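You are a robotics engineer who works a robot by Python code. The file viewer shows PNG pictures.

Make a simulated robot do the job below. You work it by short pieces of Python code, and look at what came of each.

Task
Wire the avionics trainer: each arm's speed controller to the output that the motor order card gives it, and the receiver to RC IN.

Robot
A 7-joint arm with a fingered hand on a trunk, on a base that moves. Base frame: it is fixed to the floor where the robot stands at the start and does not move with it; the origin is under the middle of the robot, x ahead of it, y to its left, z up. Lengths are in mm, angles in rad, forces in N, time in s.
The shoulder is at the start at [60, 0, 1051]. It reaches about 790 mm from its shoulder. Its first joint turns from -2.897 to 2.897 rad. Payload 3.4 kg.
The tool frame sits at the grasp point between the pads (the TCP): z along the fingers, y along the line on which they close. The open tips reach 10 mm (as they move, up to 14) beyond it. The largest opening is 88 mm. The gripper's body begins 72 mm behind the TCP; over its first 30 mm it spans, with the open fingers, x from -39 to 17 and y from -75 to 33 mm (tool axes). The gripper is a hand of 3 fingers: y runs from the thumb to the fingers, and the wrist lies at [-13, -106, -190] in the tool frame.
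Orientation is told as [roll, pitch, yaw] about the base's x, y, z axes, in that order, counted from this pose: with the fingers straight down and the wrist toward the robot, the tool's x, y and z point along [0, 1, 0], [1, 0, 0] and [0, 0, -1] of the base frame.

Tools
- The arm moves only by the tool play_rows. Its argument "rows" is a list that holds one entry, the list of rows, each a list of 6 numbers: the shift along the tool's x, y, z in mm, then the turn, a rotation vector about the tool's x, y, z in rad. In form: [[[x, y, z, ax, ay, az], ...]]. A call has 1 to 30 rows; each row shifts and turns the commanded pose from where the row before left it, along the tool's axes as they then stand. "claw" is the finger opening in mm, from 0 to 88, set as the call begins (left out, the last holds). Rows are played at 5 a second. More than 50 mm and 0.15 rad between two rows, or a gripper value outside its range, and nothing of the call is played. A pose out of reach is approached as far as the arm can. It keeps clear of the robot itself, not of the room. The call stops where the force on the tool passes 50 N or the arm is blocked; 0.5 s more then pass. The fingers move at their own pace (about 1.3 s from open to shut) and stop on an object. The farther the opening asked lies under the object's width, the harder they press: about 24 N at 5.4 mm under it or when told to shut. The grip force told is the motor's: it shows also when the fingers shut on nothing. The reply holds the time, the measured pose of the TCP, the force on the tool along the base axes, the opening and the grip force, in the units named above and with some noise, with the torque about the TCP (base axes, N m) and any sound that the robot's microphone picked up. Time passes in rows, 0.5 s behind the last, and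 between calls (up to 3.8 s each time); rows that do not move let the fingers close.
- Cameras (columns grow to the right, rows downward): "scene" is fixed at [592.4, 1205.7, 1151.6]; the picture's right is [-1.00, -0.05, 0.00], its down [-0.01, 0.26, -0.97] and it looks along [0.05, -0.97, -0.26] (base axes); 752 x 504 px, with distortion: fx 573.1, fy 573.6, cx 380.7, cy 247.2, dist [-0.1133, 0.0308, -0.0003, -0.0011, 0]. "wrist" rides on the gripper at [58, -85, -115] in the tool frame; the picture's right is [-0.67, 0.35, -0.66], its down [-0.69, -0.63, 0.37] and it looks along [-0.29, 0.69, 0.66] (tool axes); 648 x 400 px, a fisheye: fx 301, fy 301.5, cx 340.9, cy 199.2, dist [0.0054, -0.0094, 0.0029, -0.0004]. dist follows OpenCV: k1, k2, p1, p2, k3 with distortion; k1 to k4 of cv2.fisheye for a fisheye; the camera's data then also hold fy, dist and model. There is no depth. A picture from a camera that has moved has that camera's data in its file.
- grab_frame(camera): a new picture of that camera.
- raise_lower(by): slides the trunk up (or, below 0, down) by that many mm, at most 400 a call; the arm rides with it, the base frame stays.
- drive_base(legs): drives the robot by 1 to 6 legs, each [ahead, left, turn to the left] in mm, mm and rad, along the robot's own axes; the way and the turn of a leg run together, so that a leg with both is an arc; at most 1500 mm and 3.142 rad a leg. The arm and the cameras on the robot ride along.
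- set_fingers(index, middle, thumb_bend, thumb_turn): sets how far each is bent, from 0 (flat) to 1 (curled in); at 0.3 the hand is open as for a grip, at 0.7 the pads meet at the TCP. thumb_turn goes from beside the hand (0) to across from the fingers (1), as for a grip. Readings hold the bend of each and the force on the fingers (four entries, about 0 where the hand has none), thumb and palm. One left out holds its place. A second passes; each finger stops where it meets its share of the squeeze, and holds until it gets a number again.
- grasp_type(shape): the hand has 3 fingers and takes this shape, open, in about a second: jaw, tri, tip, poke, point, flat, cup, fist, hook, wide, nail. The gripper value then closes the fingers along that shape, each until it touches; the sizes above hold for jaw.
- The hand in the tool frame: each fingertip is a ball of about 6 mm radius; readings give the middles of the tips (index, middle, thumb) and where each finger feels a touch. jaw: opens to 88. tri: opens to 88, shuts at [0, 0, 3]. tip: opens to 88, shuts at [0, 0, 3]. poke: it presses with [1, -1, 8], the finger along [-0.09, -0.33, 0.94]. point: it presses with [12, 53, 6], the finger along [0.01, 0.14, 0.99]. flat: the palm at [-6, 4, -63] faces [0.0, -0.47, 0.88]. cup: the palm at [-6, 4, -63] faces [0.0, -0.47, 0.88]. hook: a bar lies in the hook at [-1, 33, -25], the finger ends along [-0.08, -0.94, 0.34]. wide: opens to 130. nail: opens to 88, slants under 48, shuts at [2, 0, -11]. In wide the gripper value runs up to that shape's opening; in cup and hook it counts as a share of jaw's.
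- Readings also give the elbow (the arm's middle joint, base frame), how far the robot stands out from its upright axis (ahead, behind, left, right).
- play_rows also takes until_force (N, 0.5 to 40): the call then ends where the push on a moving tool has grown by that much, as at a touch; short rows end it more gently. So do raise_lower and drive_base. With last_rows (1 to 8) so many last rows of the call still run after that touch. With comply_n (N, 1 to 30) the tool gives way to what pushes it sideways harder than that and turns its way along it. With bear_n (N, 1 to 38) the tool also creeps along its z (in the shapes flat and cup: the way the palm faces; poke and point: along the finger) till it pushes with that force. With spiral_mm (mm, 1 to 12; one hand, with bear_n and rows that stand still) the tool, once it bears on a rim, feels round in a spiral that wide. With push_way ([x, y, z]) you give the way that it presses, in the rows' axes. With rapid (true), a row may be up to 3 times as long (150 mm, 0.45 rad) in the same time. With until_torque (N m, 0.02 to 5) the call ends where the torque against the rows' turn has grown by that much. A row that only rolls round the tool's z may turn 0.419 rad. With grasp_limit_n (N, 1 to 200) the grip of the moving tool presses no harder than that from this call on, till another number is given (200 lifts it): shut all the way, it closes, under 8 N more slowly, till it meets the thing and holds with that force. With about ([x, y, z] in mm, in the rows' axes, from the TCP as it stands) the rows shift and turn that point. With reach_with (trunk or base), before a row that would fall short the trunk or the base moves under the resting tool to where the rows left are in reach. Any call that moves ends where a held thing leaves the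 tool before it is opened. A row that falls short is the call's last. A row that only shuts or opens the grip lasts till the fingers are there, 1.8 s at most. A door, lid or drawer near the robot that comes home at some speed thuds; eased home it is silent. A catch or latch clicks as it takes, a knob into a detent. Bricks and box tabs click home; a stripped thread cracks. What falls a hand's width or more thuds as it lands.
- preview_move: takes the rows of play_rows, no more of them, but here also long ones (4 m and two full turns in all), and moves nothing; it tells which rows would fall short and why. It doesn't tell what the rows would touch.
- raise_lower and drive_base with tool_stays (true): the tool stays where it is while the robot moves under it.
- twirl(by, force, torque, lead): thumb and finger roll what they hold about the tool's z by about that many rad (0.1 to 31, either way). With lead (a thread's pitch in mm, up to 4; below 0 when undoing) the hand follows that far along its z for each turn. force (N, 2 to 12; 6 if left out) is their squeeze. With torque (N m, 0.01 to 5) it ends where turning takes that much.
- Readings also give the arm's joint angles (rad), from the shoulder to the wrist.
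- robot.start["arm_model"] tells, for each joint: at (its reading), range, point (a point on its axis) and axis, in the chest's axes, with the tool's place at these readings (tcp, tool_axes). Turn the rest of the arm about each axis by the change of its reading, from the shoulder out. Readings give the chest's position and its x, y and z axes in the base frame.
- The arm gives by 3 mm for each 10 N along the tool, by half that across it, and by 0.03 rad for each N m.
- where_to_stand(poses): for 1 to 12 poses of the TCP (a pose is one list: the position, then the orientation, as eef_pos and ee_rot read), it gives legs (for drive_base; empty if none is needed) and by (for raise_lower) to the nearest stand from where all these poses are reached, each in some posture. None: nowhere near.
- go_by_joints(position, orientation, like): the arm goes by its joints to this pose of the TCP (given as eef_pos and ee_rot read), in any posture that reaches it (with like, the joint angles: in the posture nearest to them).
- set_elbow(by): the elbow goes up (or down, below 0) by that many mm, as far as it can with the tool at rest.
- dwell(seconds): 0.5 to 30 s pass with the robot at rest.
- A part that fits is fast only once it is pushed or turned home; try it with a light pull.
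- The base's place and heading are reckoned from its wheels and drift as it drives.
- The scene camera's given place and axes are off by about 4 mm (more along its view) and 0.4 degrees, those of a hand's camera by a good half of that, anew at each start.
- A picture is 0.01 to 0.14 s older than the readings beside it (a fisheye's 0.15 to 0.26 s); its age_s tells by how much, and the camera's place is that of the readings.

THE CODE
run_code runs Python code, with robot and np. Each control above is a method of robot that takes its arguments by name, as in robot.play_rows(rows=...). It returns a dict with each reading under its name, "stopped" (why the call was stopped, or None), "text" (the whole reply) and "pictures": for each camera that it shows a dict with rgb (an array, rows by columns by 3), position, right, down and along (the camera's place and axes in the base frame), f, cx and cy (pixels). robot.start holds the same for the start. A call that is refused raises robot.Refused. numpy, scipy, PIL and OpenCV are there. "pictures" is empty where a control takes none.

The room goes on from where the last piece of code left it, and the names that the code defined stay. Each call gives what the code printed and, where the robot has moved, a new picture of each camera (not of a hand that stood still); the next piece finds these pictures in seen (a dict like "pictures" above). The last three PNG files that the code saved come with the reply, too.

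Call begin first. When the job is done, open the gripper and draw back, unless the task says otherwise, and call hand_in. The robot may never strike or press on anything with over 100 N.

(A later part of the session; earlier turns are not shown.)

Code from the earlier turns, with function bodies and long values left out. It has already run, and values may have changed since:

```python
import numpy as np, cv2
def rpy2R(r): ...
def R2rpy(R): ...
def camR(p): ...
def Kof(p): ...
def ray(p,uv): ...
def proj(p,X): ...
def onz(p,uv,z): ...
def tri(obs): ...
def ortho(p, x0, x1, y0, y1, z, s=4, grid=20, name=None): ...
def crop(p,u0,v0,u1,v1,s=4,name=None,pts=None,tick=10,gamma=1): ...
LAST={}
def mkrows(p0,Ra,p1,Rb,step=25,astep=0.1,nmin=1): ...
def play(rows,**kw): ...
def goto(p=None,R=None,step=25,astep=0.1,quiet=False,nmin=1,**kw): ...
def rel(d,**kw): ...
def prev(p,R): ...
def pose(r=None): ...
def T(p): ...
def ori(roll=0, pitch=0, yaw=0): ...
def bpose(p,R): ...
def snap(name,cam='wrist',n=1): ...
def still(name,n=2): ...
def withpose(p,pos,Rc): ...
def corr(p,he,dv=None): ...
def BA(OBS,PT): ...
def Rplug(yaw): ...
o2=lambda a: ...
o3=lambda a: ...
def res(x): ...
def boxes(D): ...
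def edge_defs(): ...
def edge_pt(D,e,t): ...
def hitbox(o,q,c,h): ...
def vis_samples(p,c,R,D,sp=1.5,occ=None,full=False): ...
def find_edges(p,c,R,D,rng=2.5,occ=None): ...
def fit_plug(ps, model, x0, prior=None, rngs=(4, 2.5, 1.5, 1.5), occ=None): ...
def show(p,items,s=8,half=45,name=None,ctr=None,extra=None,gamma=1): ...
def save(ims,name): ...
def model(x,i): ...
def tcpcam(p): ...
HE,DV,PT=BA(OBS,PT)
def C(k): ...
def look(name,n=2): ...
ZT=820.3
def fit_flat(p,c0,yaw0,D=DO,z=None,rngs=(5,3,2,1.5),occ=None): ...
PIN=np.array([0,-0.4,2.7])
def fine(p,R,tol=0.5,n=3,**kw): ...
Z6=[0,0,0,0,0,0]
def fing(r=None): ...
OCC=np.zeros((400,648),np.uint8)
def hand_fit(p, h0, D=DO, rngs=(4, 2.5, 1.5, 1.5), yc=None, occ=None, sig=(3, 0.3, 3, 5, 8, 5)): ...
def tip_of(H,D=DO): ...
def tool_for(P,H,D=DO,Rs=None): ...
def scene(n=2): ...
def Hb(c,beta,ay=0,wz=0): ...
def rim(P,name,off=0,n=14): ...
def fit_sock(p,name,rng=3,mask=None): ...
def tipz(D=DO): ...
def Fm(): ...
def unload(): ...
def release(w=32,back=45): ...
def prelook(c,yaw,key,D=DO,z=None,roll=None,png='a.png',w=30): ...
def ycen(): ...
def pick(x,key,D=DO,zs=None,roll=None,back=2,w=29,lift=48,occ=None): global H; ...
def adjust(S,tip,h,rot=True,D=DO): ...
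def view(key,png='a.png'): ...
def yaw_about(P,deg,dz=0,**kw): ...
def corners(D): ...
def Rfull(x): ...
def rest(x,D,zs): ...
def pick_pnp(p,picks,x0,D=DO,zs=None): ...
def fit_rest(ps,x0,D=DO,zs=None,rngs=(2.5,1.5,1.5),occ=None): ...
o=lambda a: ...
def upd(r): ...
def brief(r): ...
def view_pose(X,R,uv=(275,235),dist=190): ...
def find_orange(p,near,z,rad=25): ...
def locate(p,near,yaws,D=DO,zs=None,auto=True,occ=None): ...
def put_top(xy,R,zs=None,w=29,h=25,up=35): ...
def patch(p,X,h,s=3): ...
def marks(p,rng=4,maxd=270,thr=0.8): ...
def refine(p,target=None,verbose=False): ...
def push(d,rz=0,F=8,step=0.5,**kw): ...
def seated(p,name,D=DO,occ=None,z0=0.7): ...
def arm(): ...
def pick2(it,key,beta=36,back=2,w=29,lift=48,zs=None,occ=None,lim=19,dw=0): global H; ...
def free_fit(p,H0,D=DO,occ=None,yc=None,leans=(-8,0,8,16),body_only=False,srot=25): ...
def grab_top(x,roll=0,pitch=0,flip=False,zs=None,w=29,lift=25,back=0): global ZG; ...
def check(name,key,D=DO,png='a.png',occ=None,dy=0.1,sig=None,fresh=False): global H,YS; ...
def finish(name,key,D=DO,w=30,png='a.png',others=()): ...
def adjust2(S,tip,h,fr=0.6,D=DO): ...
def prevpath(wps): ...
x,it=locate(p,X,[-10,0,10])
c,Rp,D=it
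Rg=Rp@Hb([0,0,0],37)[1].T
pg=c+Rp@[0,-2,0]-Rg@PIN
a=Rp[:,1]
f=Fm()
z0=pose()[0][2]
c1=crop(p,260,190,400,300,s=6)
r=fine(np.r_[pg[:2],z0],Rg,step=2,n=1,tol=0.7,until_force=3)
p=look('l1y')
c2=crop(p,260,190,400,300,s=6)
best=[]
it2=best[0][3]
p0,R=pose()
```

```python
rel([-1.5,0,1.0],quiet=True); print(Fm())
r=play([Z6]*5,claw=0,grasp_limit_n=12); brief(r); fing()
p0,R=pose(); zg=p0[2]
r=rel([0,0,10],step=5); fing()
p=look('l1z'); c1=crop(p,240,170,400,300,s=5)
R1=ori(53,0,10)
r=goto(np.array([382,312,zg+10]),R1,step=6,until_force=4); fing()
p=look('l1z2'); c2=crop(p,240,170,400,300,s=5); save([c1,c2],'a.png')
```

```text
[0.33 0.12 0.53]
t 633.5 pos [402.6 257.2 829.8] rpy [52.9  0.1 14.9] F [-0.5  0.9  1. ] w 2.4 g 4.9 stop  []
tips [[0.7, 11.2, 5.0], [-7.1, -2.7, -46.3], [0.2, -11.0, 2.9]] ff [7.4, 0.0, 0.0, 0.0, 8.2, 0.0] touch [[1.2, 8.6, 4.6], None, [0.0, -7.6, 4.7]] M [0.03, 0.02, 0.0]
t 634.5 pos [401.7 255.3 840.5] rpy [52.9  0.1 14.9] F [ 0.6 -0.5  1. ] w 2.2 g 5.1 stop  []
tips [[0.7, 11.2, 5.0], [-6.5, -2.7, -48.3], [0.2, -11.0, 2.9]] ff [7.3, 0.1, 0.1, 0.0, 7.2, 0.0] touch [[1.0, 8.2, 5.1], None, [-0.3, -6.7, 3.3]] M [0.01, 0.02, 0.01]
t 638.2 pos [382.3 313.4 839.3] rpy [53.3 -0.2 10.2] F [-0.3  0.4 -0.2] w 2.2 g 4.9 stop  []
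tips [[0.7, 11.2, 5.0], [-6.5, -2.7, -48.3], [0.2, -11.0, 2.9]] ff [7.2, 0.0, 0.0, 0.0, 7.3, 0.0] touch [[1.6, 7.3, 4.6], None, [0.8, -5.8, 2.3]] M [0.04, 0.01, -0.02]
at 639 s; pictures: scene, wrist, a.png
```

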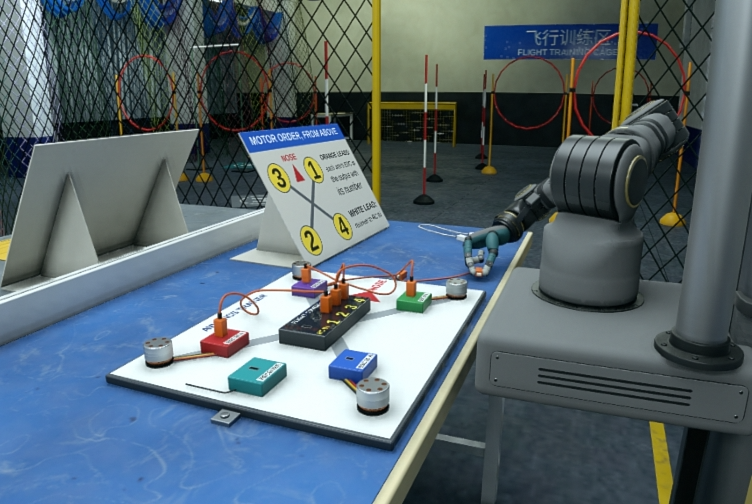

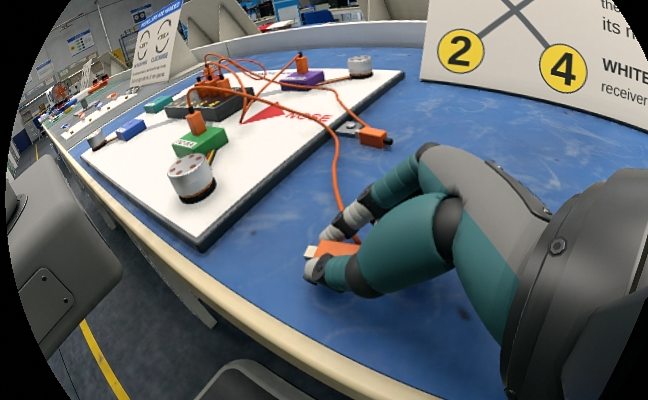

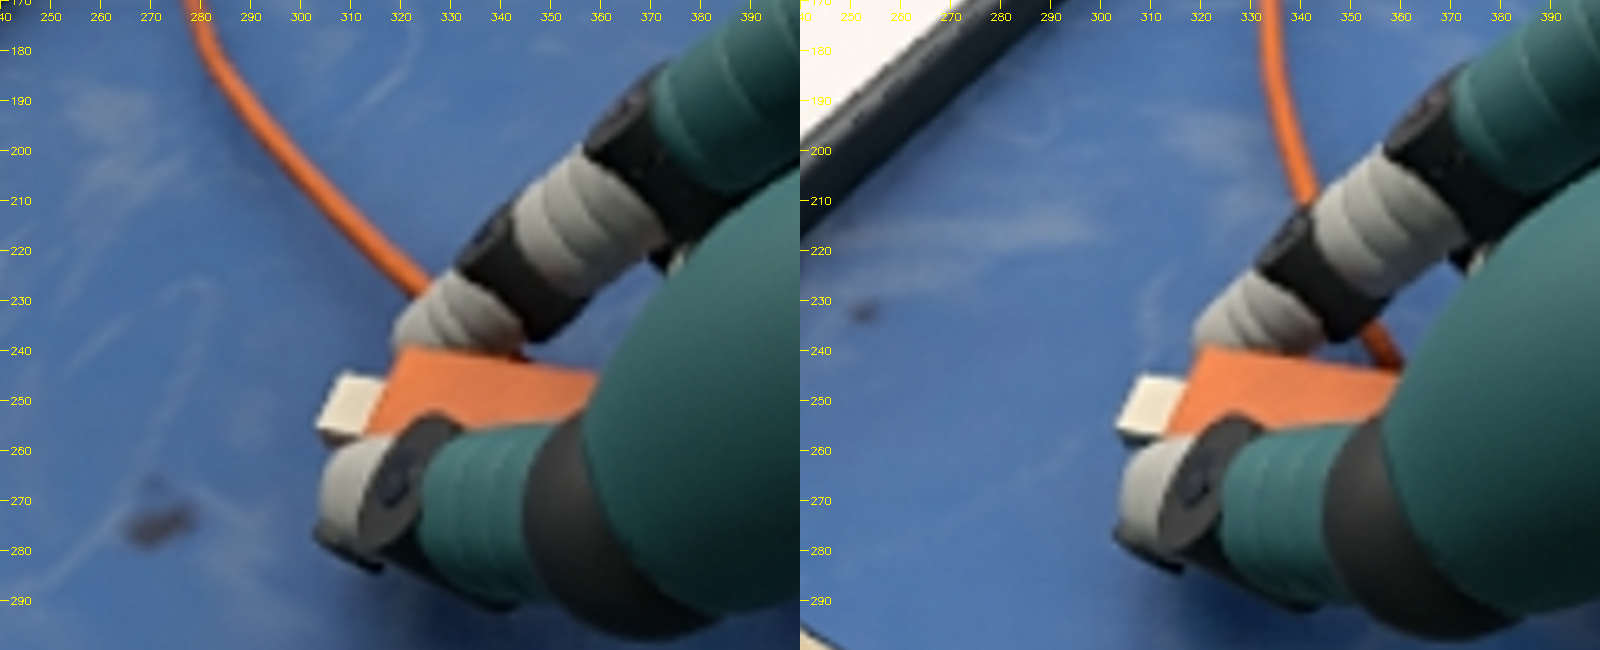

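```python
R1=ori(53,0,20)
prevpath([([382,328,zg+10],R1),([382,328,zg],R1)])
r=goto(np.array([382,328,zg+6]),R1,step=6,until_force=4)
r=goto(np.array([382,328,zg-3]),R1,step=0.8,until_force=1.5); fing()
r=play([Z6]*4,claw=28); brief(r)
rel([0,0,22],step=5)
X=np.array([383,323,ZT+5.4]); Rg=ori(53,0,15); pv=view_pose(X,Rg,uv=(305,245),dist=195)
r=goto(pv,Rg,step=8,until_force=4); arm()
p=look('l1v2'); x,it=locate(p,X,[10,20,30]); show(p,[it],name='a.png')
ortho(p,350,470,270,390,ZT+2,7,10,'b.png')
```

```text
2 every row is in reach
fingertips at the last pose, as now bent (base frame): [[475.0, 201.0, 827.0], [464.0, 153.0, 853.0], [453.0, 198.0, 828.0]]
t 640.0 pos [382.5 328.9 835.9] rpy [52.9 -0.2 19.9] F [ 0.1  0.3 -0.5] w 2.2 g 5.2 stop  []
t 642.5 pos [382.6 328.  830.8] rpy [52.9 -0.1 19.9] F [0.5 0.2 0.5] w 1.9 g 5.1 stop stopped in row 10: the force on the tool changed by as much  []
tips [[0.7, 11.2, 5.0], [-6.5, -2.7, -48.3], [0.6, -10.9, 3.5]] ff [7.3, 0.0, 0.0, 0.0, 8.4, 0.1] touch [[0.9, 8.0, 5.0], None, [-0.4, -7.2, 3.4]] M [0.02, 0.03, 0.04]
t 644.5 pos [381.7 327.9 830.8] rpy [52.9 -0.2 19.9] F [-0.3 -0.1  0.3] w 29.8 g 0.1 stop  []
t 645.9 pos [379.9 328.  852.2] rpy [52.8  0.  19.8] F [ 0.6 -0.4 -0.5] w 29.8 g 0.1 stop  []
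t 648.0 pos [372.3 289.4 848.3] rpy [52.9 -0.1 15.2] F [-0.3  0.1  0. ] w 29.8 g 0.0 stop  []
q [-1.19, -1.335, -2.149, 1.456, -0.178, 1.47, -0.972] elbow [ 118.88  306.95 1096.2 ] chest z 1055.5
located [384.98 324.24  20.37] (93, 0.13)
at 649 s; pictures: scene, wrist, a.png, b.png
```

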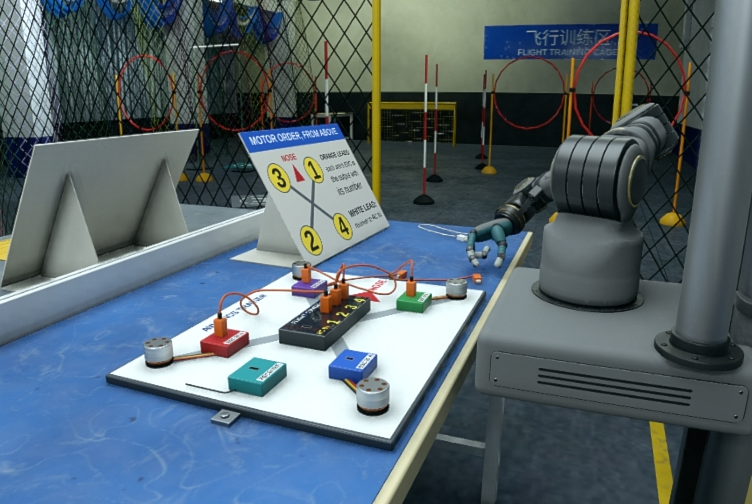

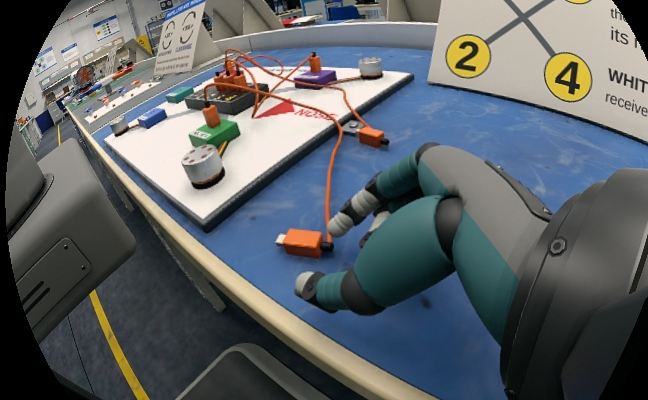

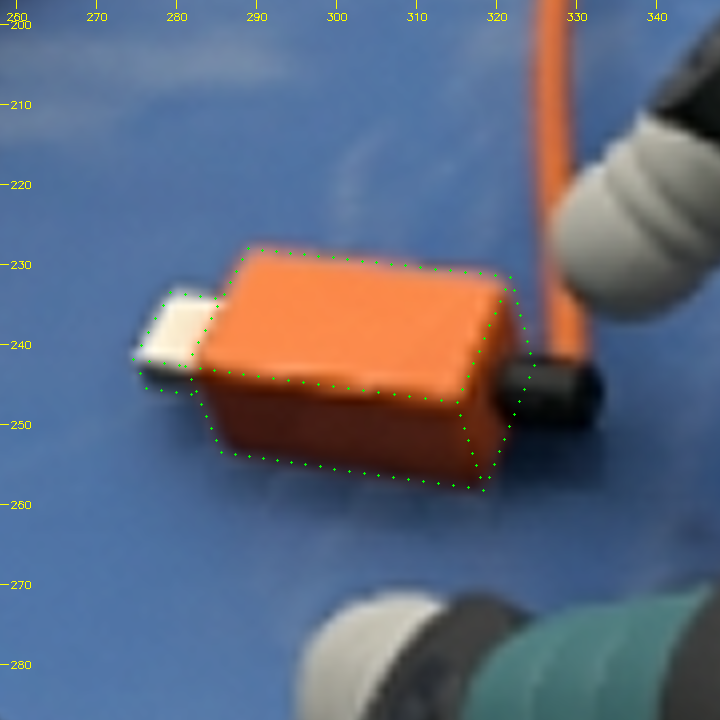

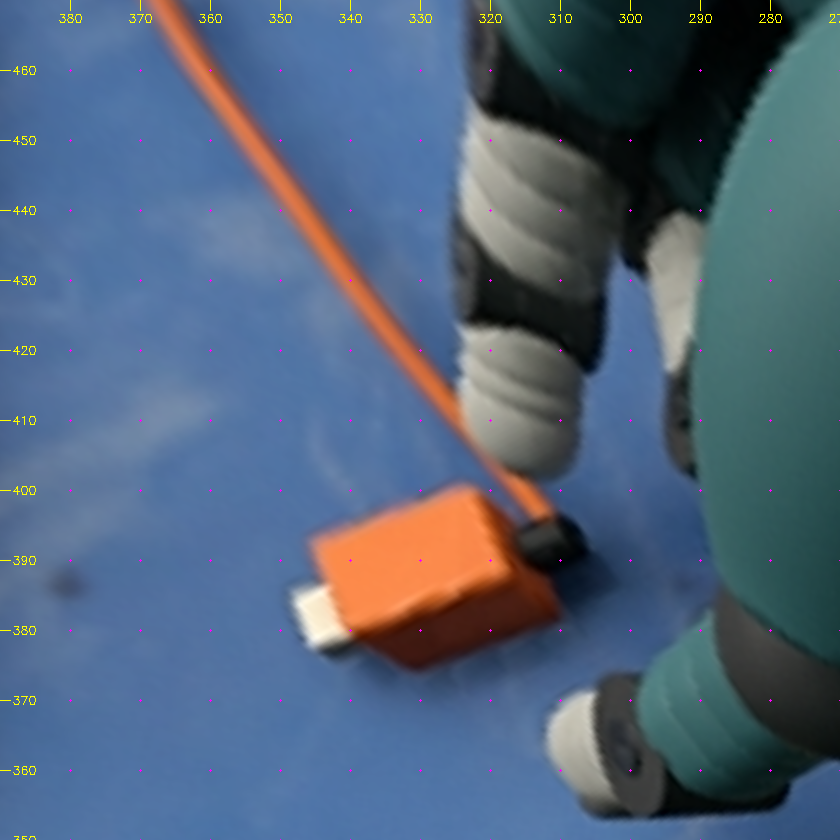

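```python
ok=pick2(it,'l1p',beta=37,w=25,back=1.5); print(ok)
```

```text
grasp pose [386.62 320.95 828.6 ] [53.    0.   20.37]
t 652.5 pos [386.2 322.1 836.6] rpy [52.7 -0.3 20.4] F [-0.6 -0.5  0.8] w 24.6 g 0.0 stop  []
q [-1.225, -1.347, -2.143, 1.538, -0.215, 1.422, -0.976] elbow [ 127.02  303.16 1097.  ] chest z 1055.5
t 655.3 pos [388.8 320.1 828.8] rpy [52.9 -0.2 20.4] F [-0.4  0.3 -0.3] w 25.1 g 0.1 stop stopped in row 12: the force on the tool changed by as much  []
tips [[1.1, 18.2, 3.1], [-7.5, -2.9, -38.5], [0.1, -20.0, 1.9]] ff [0.2, 0.0, 0.0, 0.1, 0.1, 0.0] touch None M [0.01, -0.01, 0.0]
t 658.0 pos [386.6 320.3 828.6] rpy [52.8  0.3 20.4] F [-0.  -0.5  0.9] w 10.6 g 19.5 stop  []
tips [[0.6, 9.2, 3.3], [-6.8, -1.7, -48.1], [1.1, -9.8, 2.0]] ff [17.3, 0.1, 0.0, 0.1, 17.6, 0.0] touch [[1.4, 8.0, 3.7], None, [-0.2, -6.5, 2.1]] M [-0.02, 0.03, 0.01]
t 659.7 pos [387.1 319.2 878.2] rpy [53.2  0.2 20.5] F [ 0.2 -0.4 -0.2] w 10.7 g 19.3 stop  []
tips [[0.6, 9.2, 3.3], [-7.0, -1.7, -48.8], [1.2, -9.7, 2.7]] ff [17.1, 0.1, 0.0, 0.1, 17.1, 0.1] touch [[1.2, 7.9, 3.9], None, [0.9, -5.7, 2.1]] M [0.0, -0.03, -0.01]
hand fit [ 1.25  0.    1.01  0.03 -0.29  0.03] (64, 0.3) c [1.25 1.25 5.01] beta 36.7 a_y -0.0 w [-0.  1.  0.] tip [12.64  1.25 20.28]
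True
at 660 s; pictures: scene, wrist, a.png
```

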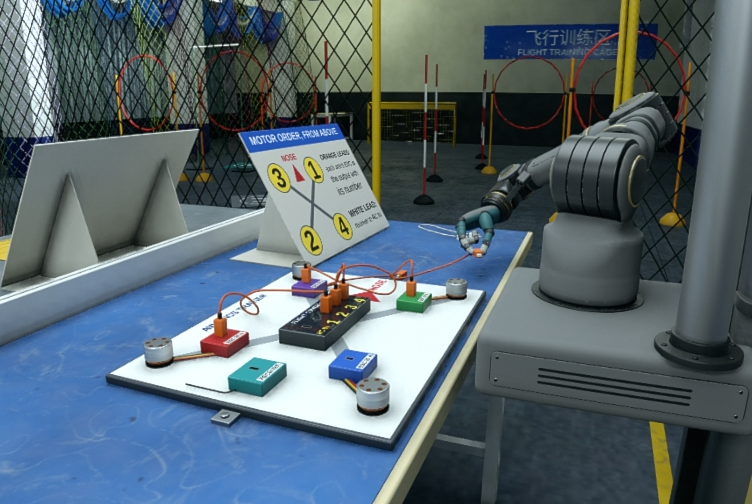

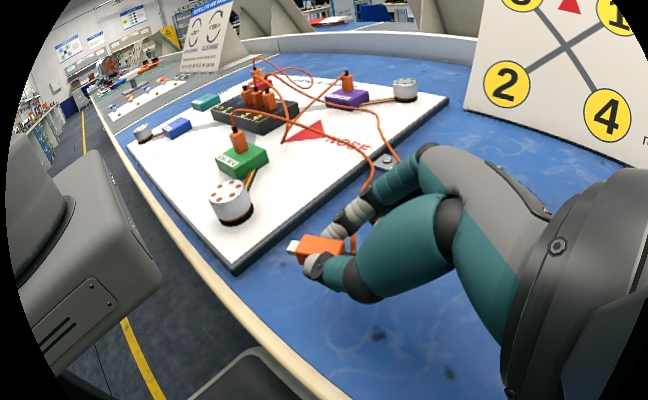

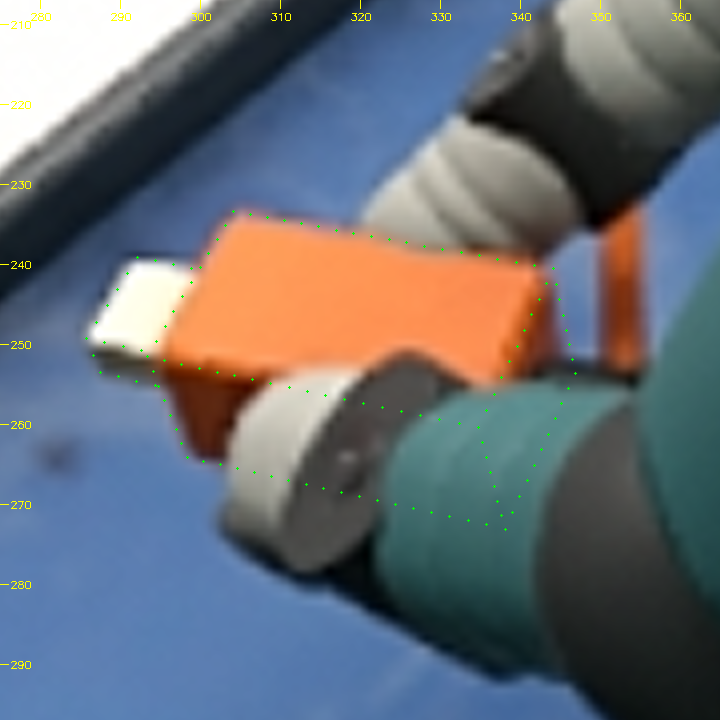

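```python
H=Hb([1.6,0.1,3.8],37)
pt,Rt=tool_for(PT['s1']+[0,0,22],H)
wps=[([440,330,935],ori(50,0,8)),([530,400,975],ori(20,0,0)),([540,520,985],ori(-15,0,0)),(pt+[0,0,65],Rt)]
prevpath(wps+[(pt,Rt)])
for p_,R_ in wps:
    r=goto(np.array(p_,float),R_,step=20); arm()
    if r['stopped']: break
fing()
```

```text
8 every row is in reach
fingertips at the last pose, as now bent (base frame): [[731.0, 471.0, 895.0], [728.0, 498.0, 941.0], [712.0, 478.0, 896.0]]
t 661.6 pos [442.8 330.2 933.9] rpy [49.8  0.1  8.1] F [ 0.5  0.6 -0.4] w 10.7 g 19.1 stop  []
q [-1.124, -1.129, -1.939, 1.726, -0.051, 1.236, -0.742] elbow [ 112.31  323.54 1154.9 ] chest z 1055.5
t 663.5 pos [527.6 401.9 974.6] rpy [19.9  0.  -0.1] F [ 0.5 -0.8 -0.4] w 10.7 g 18.9 stop  []
q [-1.052, -0.637, -1.595, 2.135, -0.01, 0.616, -0.562] elbow [ 143.16  401.98 1262.5 ] chest z 1055.1
t 665.9 pos [541.4 520.8 985.8] rpy [-15.   0.   0.] F [ 0.  -0.7  0.5] w 10.8 g 18.7 stop  []
q [-0.145, -0.269, -0.115, 2.417, -0.656, 0.405, 0.454] elbow [ 157.41  546.4  1317.1 ] chest z 1055.0
t 668.2 pos [541.6 670.1 966.3] rpy [-36.8   0.   -1. ] F [-0.3  0.1  0.1] w 10.8 g 18.5 stop  []
q [-0.305, 0.178, 0.464, 2.138, -1.15, 1.094, 1.246] elbow [ 257.99  589.1  1305.4 ] chest z 1055.0
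tips [[0.6, 9.2, 3.3], [-7.0, -1.7, -48.8], [1.2, -10.0, 2.1]] ff [16.7, 0.0, 0.0, 0.0, 16.6, 0.0] touch [[1.0, 7.8, 3.5], None, [0.5, -5.8, 1.7]] M [0.01, 0.03, 0.0]
at 668 s; pictures: scene, wrist
```

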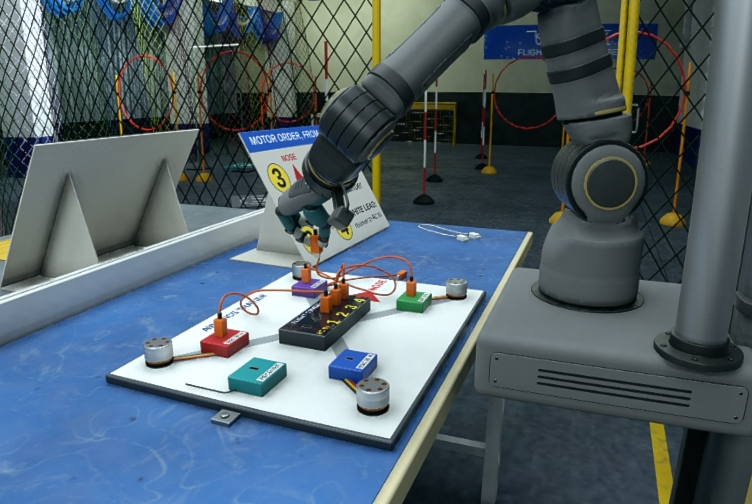

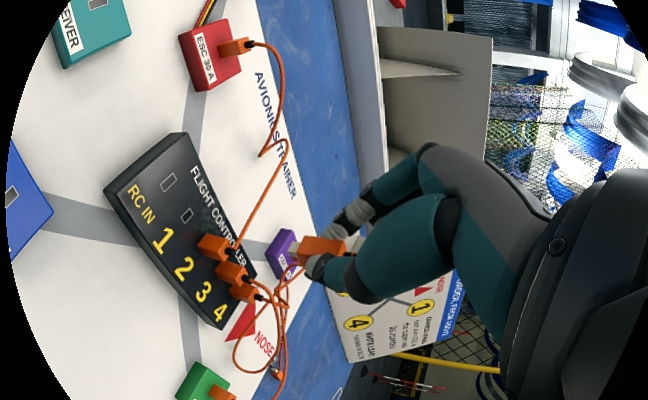

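```python
r=goto(pt,Rt,step=8,until_force=4)
S,tip=check('s1','l1a',fresh=True)
```

```text
t 671.4 pos [544.3 670.9 898.5] rpy [-36.8   0.   -1. ] F [ 0.8  0.1 -0.5] w 10.8 g 19.0 stop  []
refine marks 6 d [-0.94  0.78  0.5 ] [-0.03 -0.01  0.05]
hand fit [-0.43  0.    0.44  0.06 -2.63  5.74] (57, 0.23) c [0.95 0.42 4.67] beta 34.2 a_y 3.3 w [-0.1   0.99 -0.  ] tip [11.65  1.51 20.39]
yc 0.42 TIP-SOCKET [ 1.49 -1.69 21.32] CENTRE [ 0.4 -0.8] rot err [-2.55 -3.38 -4.6 ]
at 673 s; pictures: scene, wrist, a.png
```

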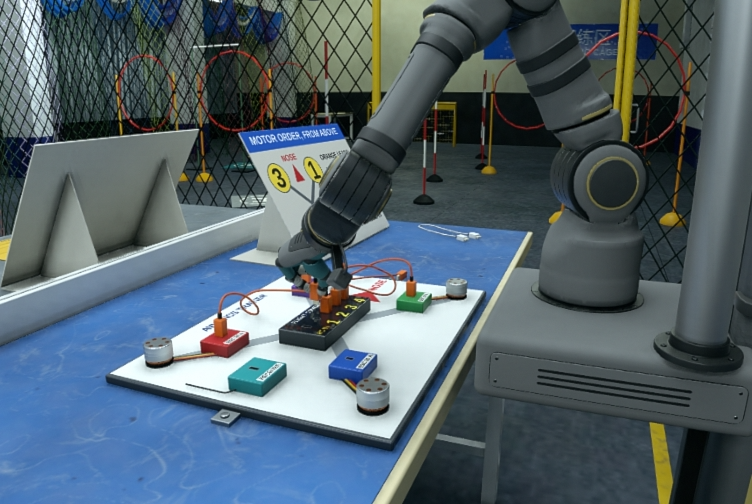

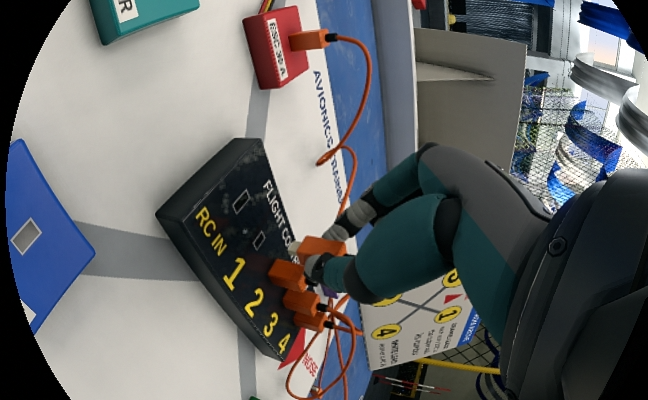

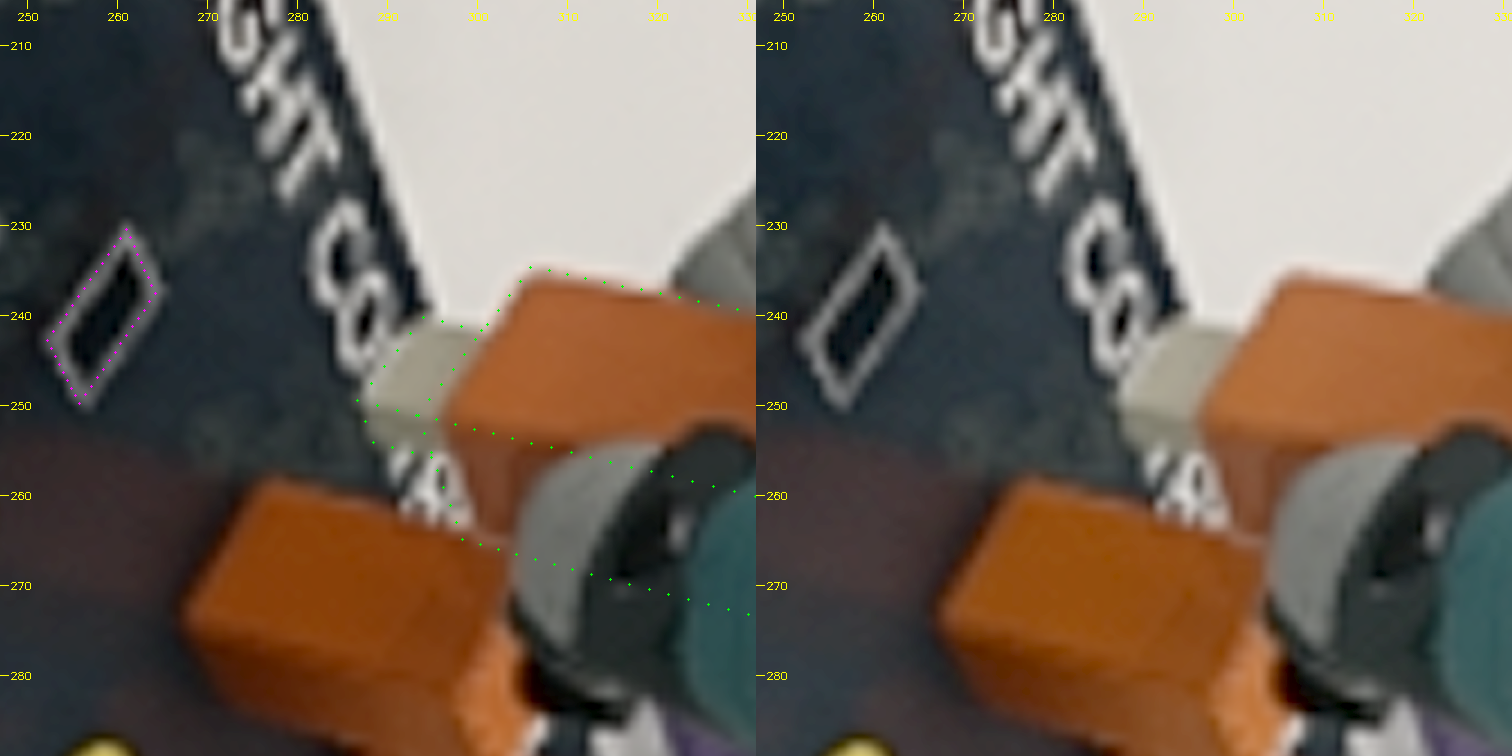

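```python
adjust2(S,tip,6,0.6)
S,tip=check('s1','l1b',png='a.png')
adjust2(S,tip,2,0.4)
S,tip=check('s1','l1c',png='b.png')
```

```text
t 674.1 pos [544.3 670.4 883.5] rpy [-35.5   1.8   2.1] F [-0.1 -0.6 -0.3] w 10.6 g 18.9 stop  []
refine marks 7 d [-1.14  1.72  0.35] [-0.1   0.03  0.01]
hand fit [-1.63  0.   -0.27 -0.06 -2.14 -4.56] (54, 0.26) c [-0.68  0.41  4.39] beta 32.0 a_y -2.4 w [0.08 1.   0.  ] tip [ 9.41 -0.4  20.53]
yc 0.41 TIP-SOCKET [-0.9  -2.35  7.21] CENTRE [ 0.43 -1.16] rot err [-3.36  4.21  6.9 ]
t 676.6 pos [544.4 673.8 877.4] rpy [-34.3   0.1  -0.5] F [-0.2 -0.7 -0.6] w 10.5 g 18.7 stop  []
refine marks 6 d [-0.52  0.87  1.71] [-0.   -0.03  0.09]
hand fit [ 1.83  0.    0.11 -0.12  4.34  6.24] (52, 0.22) c [1.23 0.31 4.35] beta 36.2 a_y 3.6 w [-0.11  0.99  0.  ] tip [12.45  1.5  19.7 ]
yc 0.31 TIP-SOCKET [1.93 3.34 0.83] CENTRE [0.76 2.73] rot err [ 1.98 -3.45 -4.8 ]
at 678 s; pictures: scene, wrist, a.png, b.png
```

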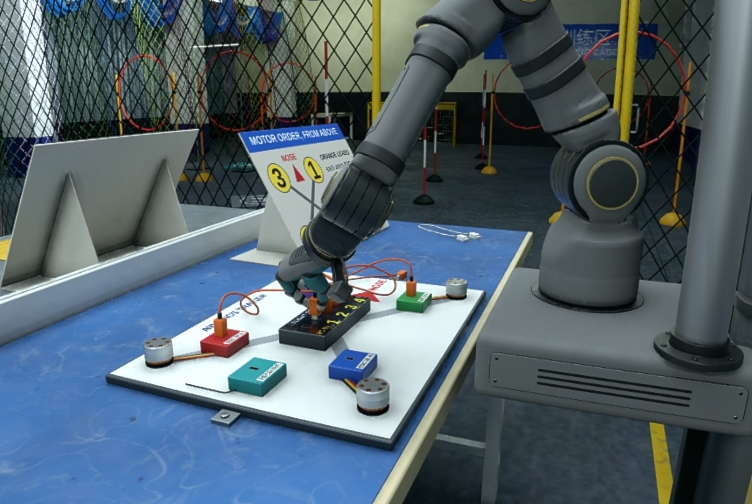

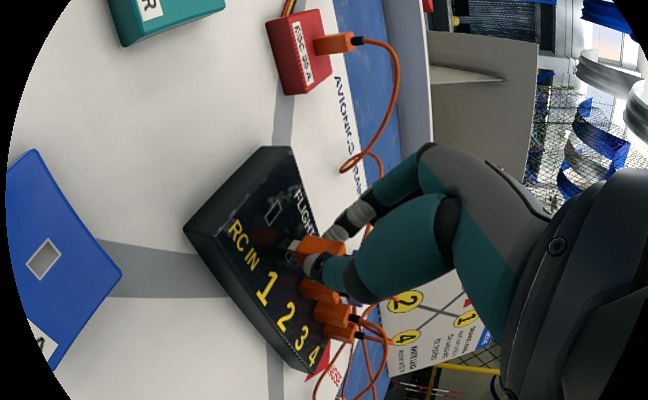

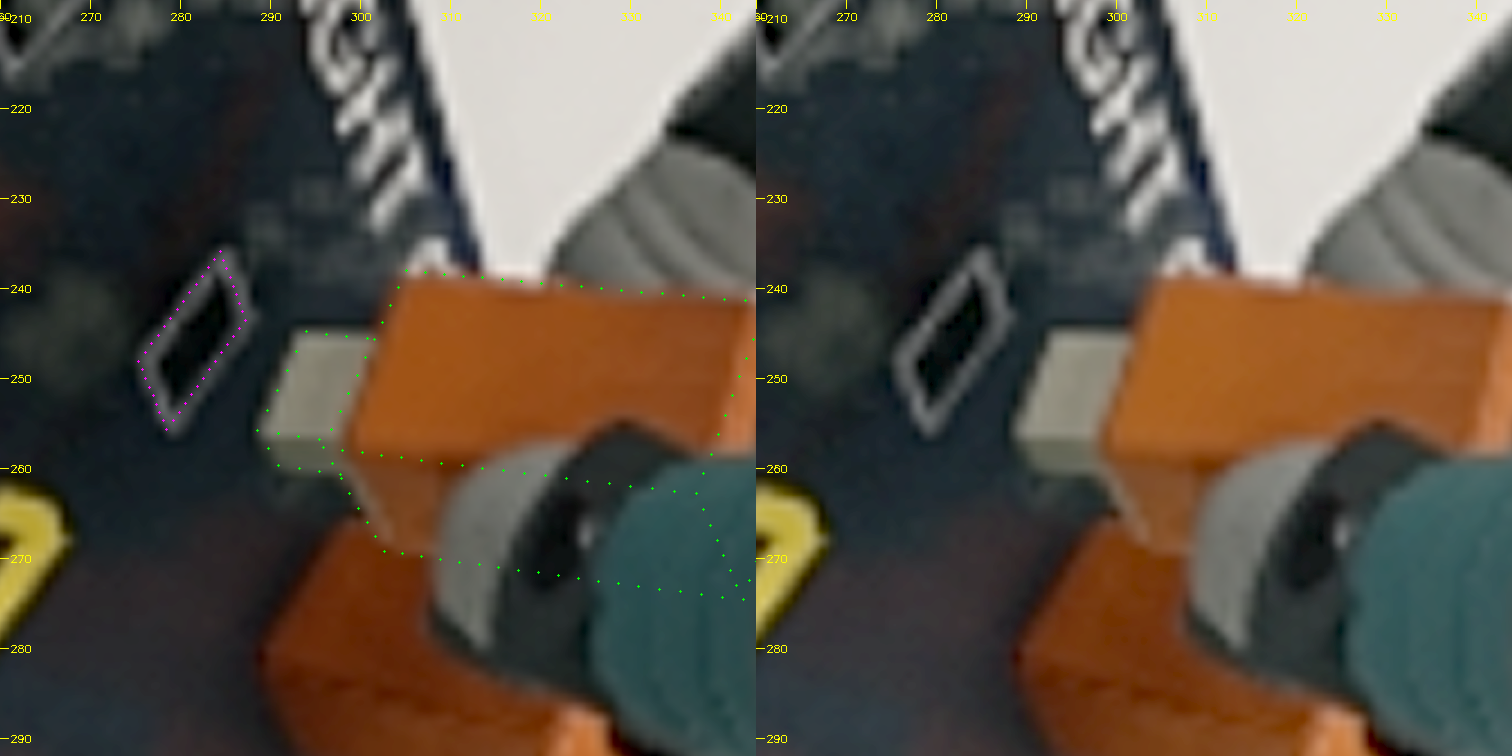

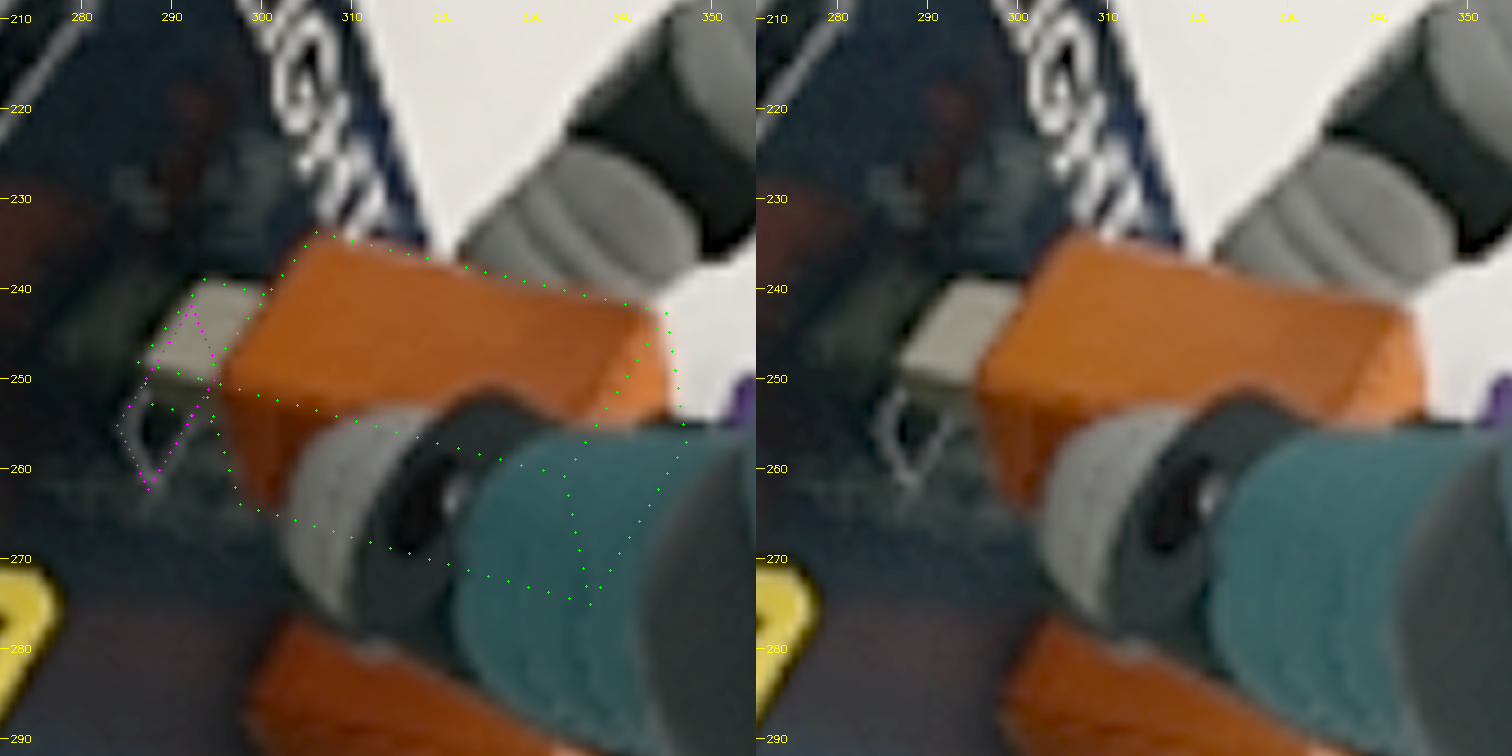

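```python
adjust2(S,tip,2.5,0.5); fing()
S,tip=check('s1','l1d',png='a.png'); fing()
```

```text
t 679.2 pos [542.9 669.8 880.5] rpy [-35.5   1.6   1.7] F [ 0.3 -0.1 -0.5] w 10.7 g 19.2 stop  []
tips [[0.1, 10.5, 2.9], [-7.0, -1.7, -48.8], [0.1, -11.4, 2.7]] ff [16.0, 0.1, 0.0, 0.0, 15.9, 0.1] touch [[0.9, 7.1, 3.5], None, [0.5, -6.8, 1.2]] M [0.04, 0.0, 0.03]
refine marks 7 d [-0.96  1.08 -0.44] [-0.08  0.05  0.13]
hand fit [-0.65  0.    0.42 -0.09 -1.98  4.35] (61, 0.31) c [0.64 0.21 4.65] beta 34.1 a_y 2.6 w [-0.08  1.   -0.  ] tip [11.32  1.07 20.4 ]
yc 0.21 TIP-SOCKET [-0.93 -1.97  2.67] CENTRE [-1.25 -1.51] rot err [-1.38 -0.97 -0.77]
tips [[0.1, 10.5, 2.9], [-7.0, -1.7, -48.8], [0.1, -11.4, 2.7]] ff [16.0, 0.0, 0.1, 0.0, 16.0, 0.0] touch [[1.9, 6.1, 2.8], None, [0.4, -6.5, 2.0]] M [0.0, -0.03, 0.01]
at 681 s; pictures: scene, wrist, a.png
```

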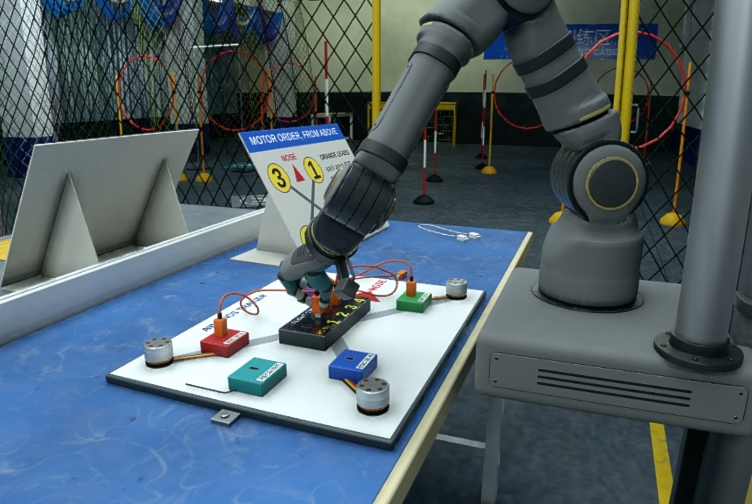

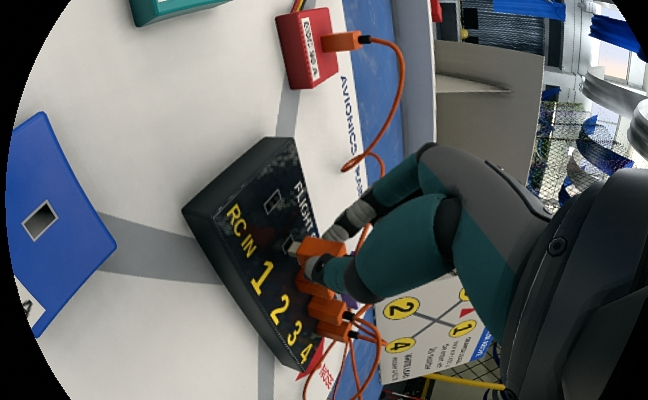

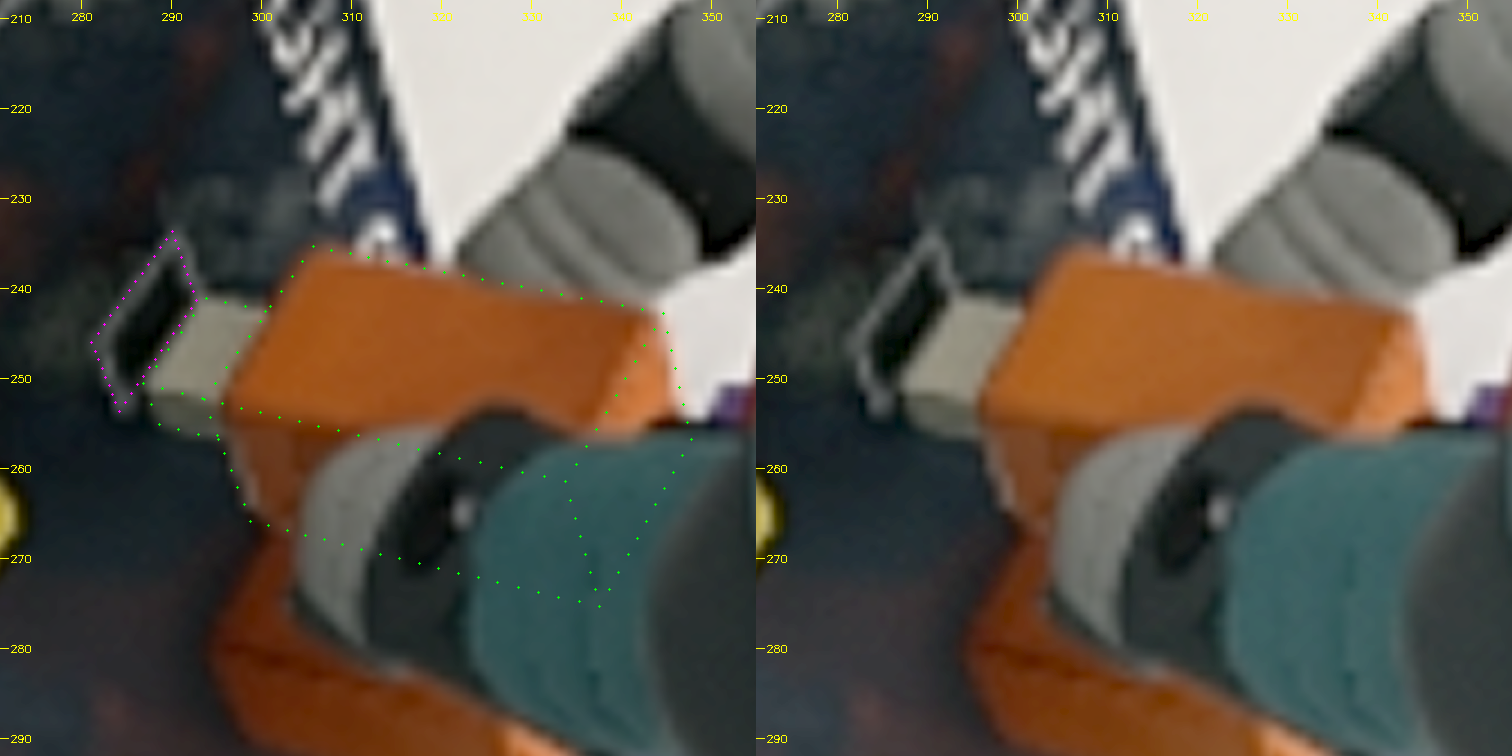

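```python
d=S+[0,0,1.8]-tip; push(d*[0.8,0.8,1],F=4,step=1)
S,tip=check('s1','l1e',png='a.png'); fing()
```

```text
t 681.6 pos [543.  670.2 878.8] rpy [-35.5   1.6   1.7] F [-0.2  0.6  0.7] w 10.7 g 19.2 stop  []
tips [[0.1, 10.5, 2.9], [-7.0, -1.7, -48.8], [0.1, -11.4, 2.7]] ff [16.1, 0.0, 0.0, 0.1, 16.0, 0.1] touch [[0.6, 6.6, 3.7], None, [0.3, -7.0, 2.2]] M [0.0, -0.02, 0.03]
refine marks 6 d [-0.66  2.11  1.  ] [-0.09  0.04  0.17]
hand fit [-1.38  0.   -0.24 -0.08 -2.37 -3.37] (53, 0.29) c [-0.62  0.05  4.19] beta 31.7 a_y -1.8 w [ 0.06  1.   -0.  ] tip [ 9.38 -0.54 20.38]
yc 0.05 TIP-SOCKET [-1.98 -2.08  3.2 ] CENTRE [-0.89 -0.76] rot err [-3.79  3.47  5.59]
tips [[0.1, 10.5, 2.9], [-7.0, -1.7, -48.8], [-0.8, -10.5, 1.3]] ff [17.0, 0.0, 0.0, 0.0, 16.9, 0.0] touch [[0.1, 7.5, 3.4], None, [-1.6, -6.7, 1.5]] M [0.02, 0.04, 0.03]
at 683 s; pictures: scene, wrist, a.png
```

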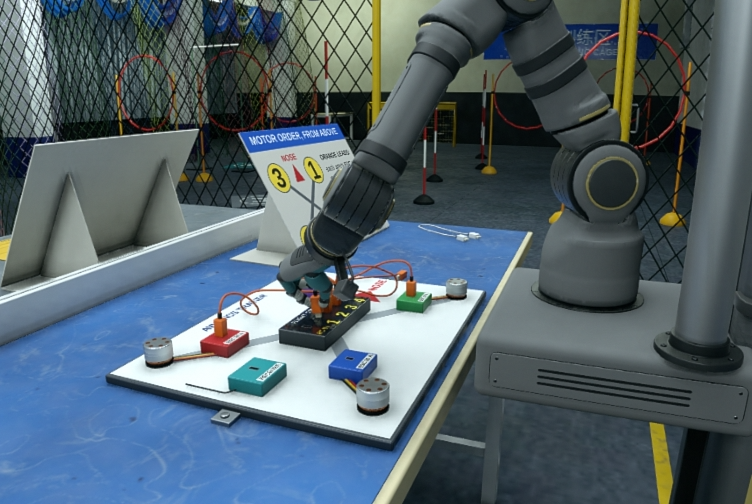

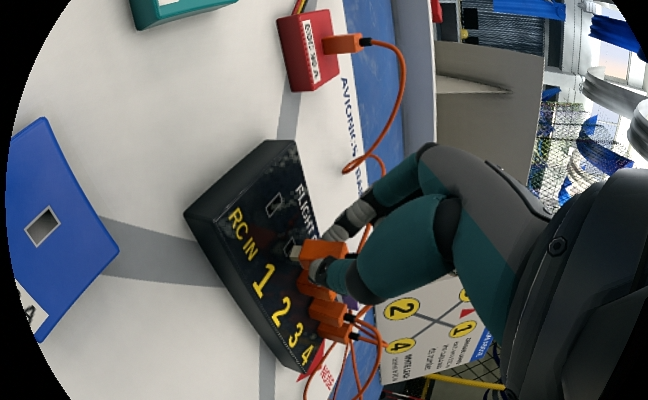

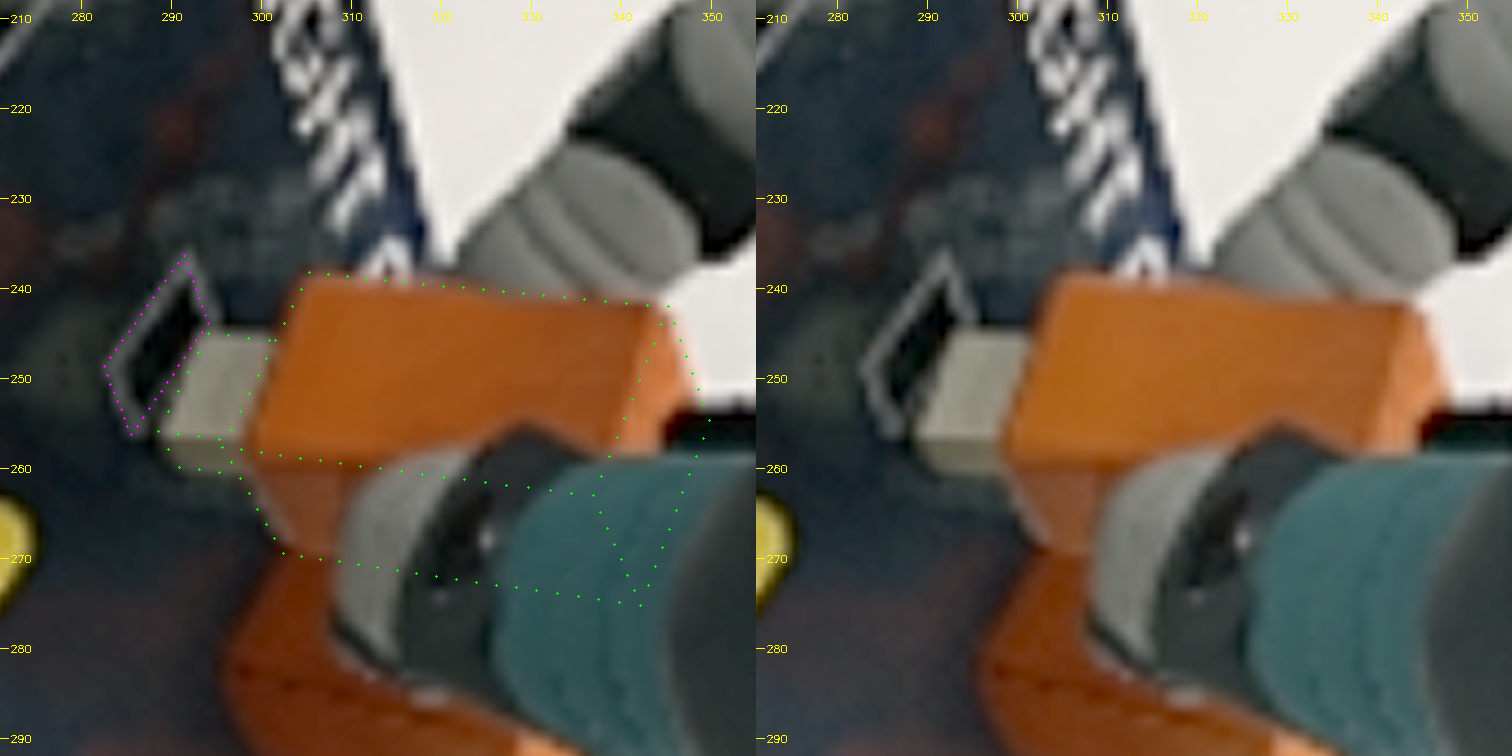

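```python
def watch(n=6):
    for i in range(n):
        r=robot.dwell(seconds=0.5); upd(r); print(round(r['time'],1) if 'time' in r else '', r['gripper_width'], r.get('grip_force'), r.get('tips'), r.get('bend'))
print([k for k in LAST.keys()])
watch(5)
r=play([Z6]*2,claw=0,grasp_limit_n=24); watch(6)
```

```text
['stopped', 'text', 'clock', 'eef_pos', 'ee_rot', 'force', 'moment', 'gripper_width', 'grasp_force', 'shape', 'bend', 'finger forces', 'fingertips', 'joint angles', 'elbow', 'trunk travel left (down, up)', 'robot x, y, heading', 'stands out', 'chest position', 'chest axes', 'arm_model', "joints allow a turn about the tool's z of", 'stopped in row 9', 'stopped in row 11', 'stopped in row 13', 'heard', 'stopped in row 15', 'stopped in row 14', 'stopped in row 12', 'stopped in row 10', 'stopped in row 8', 'stopped in row 20', 'stopped in row 16', 'stopped in row 21', 'mean force', 'touch']
 10.6 None None [0.67, 1.0, 0.65, 1.0]
 10.6 None None [0.67, 1.0, 0.65, 1.0]
 10.5 None None [0.67, 1.0, 0.65, 1.0]
 10.5 None None [0.67, 1.0, 0.65, 1.0]
 10.5 None None [0.67, 1.0, 0.65, 1.0]
 10.6 None None [0.67, 1.0, 0.65, 1.0]
 10.6 None None [0.67, 1.0, 0.65, 1.0]
 10.6 None None [0.67, 1.0, 0.65, 1.0]
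 10.5 None None [0.67, 1.0, 0.65, 1.0]
 10.4 None None [0.67, 1.0, 0.65, 1.0]
 10.4 None None [0.67, 1.0, 0.65, 1.0]
at 689 s; pictures: scene, wrist
```

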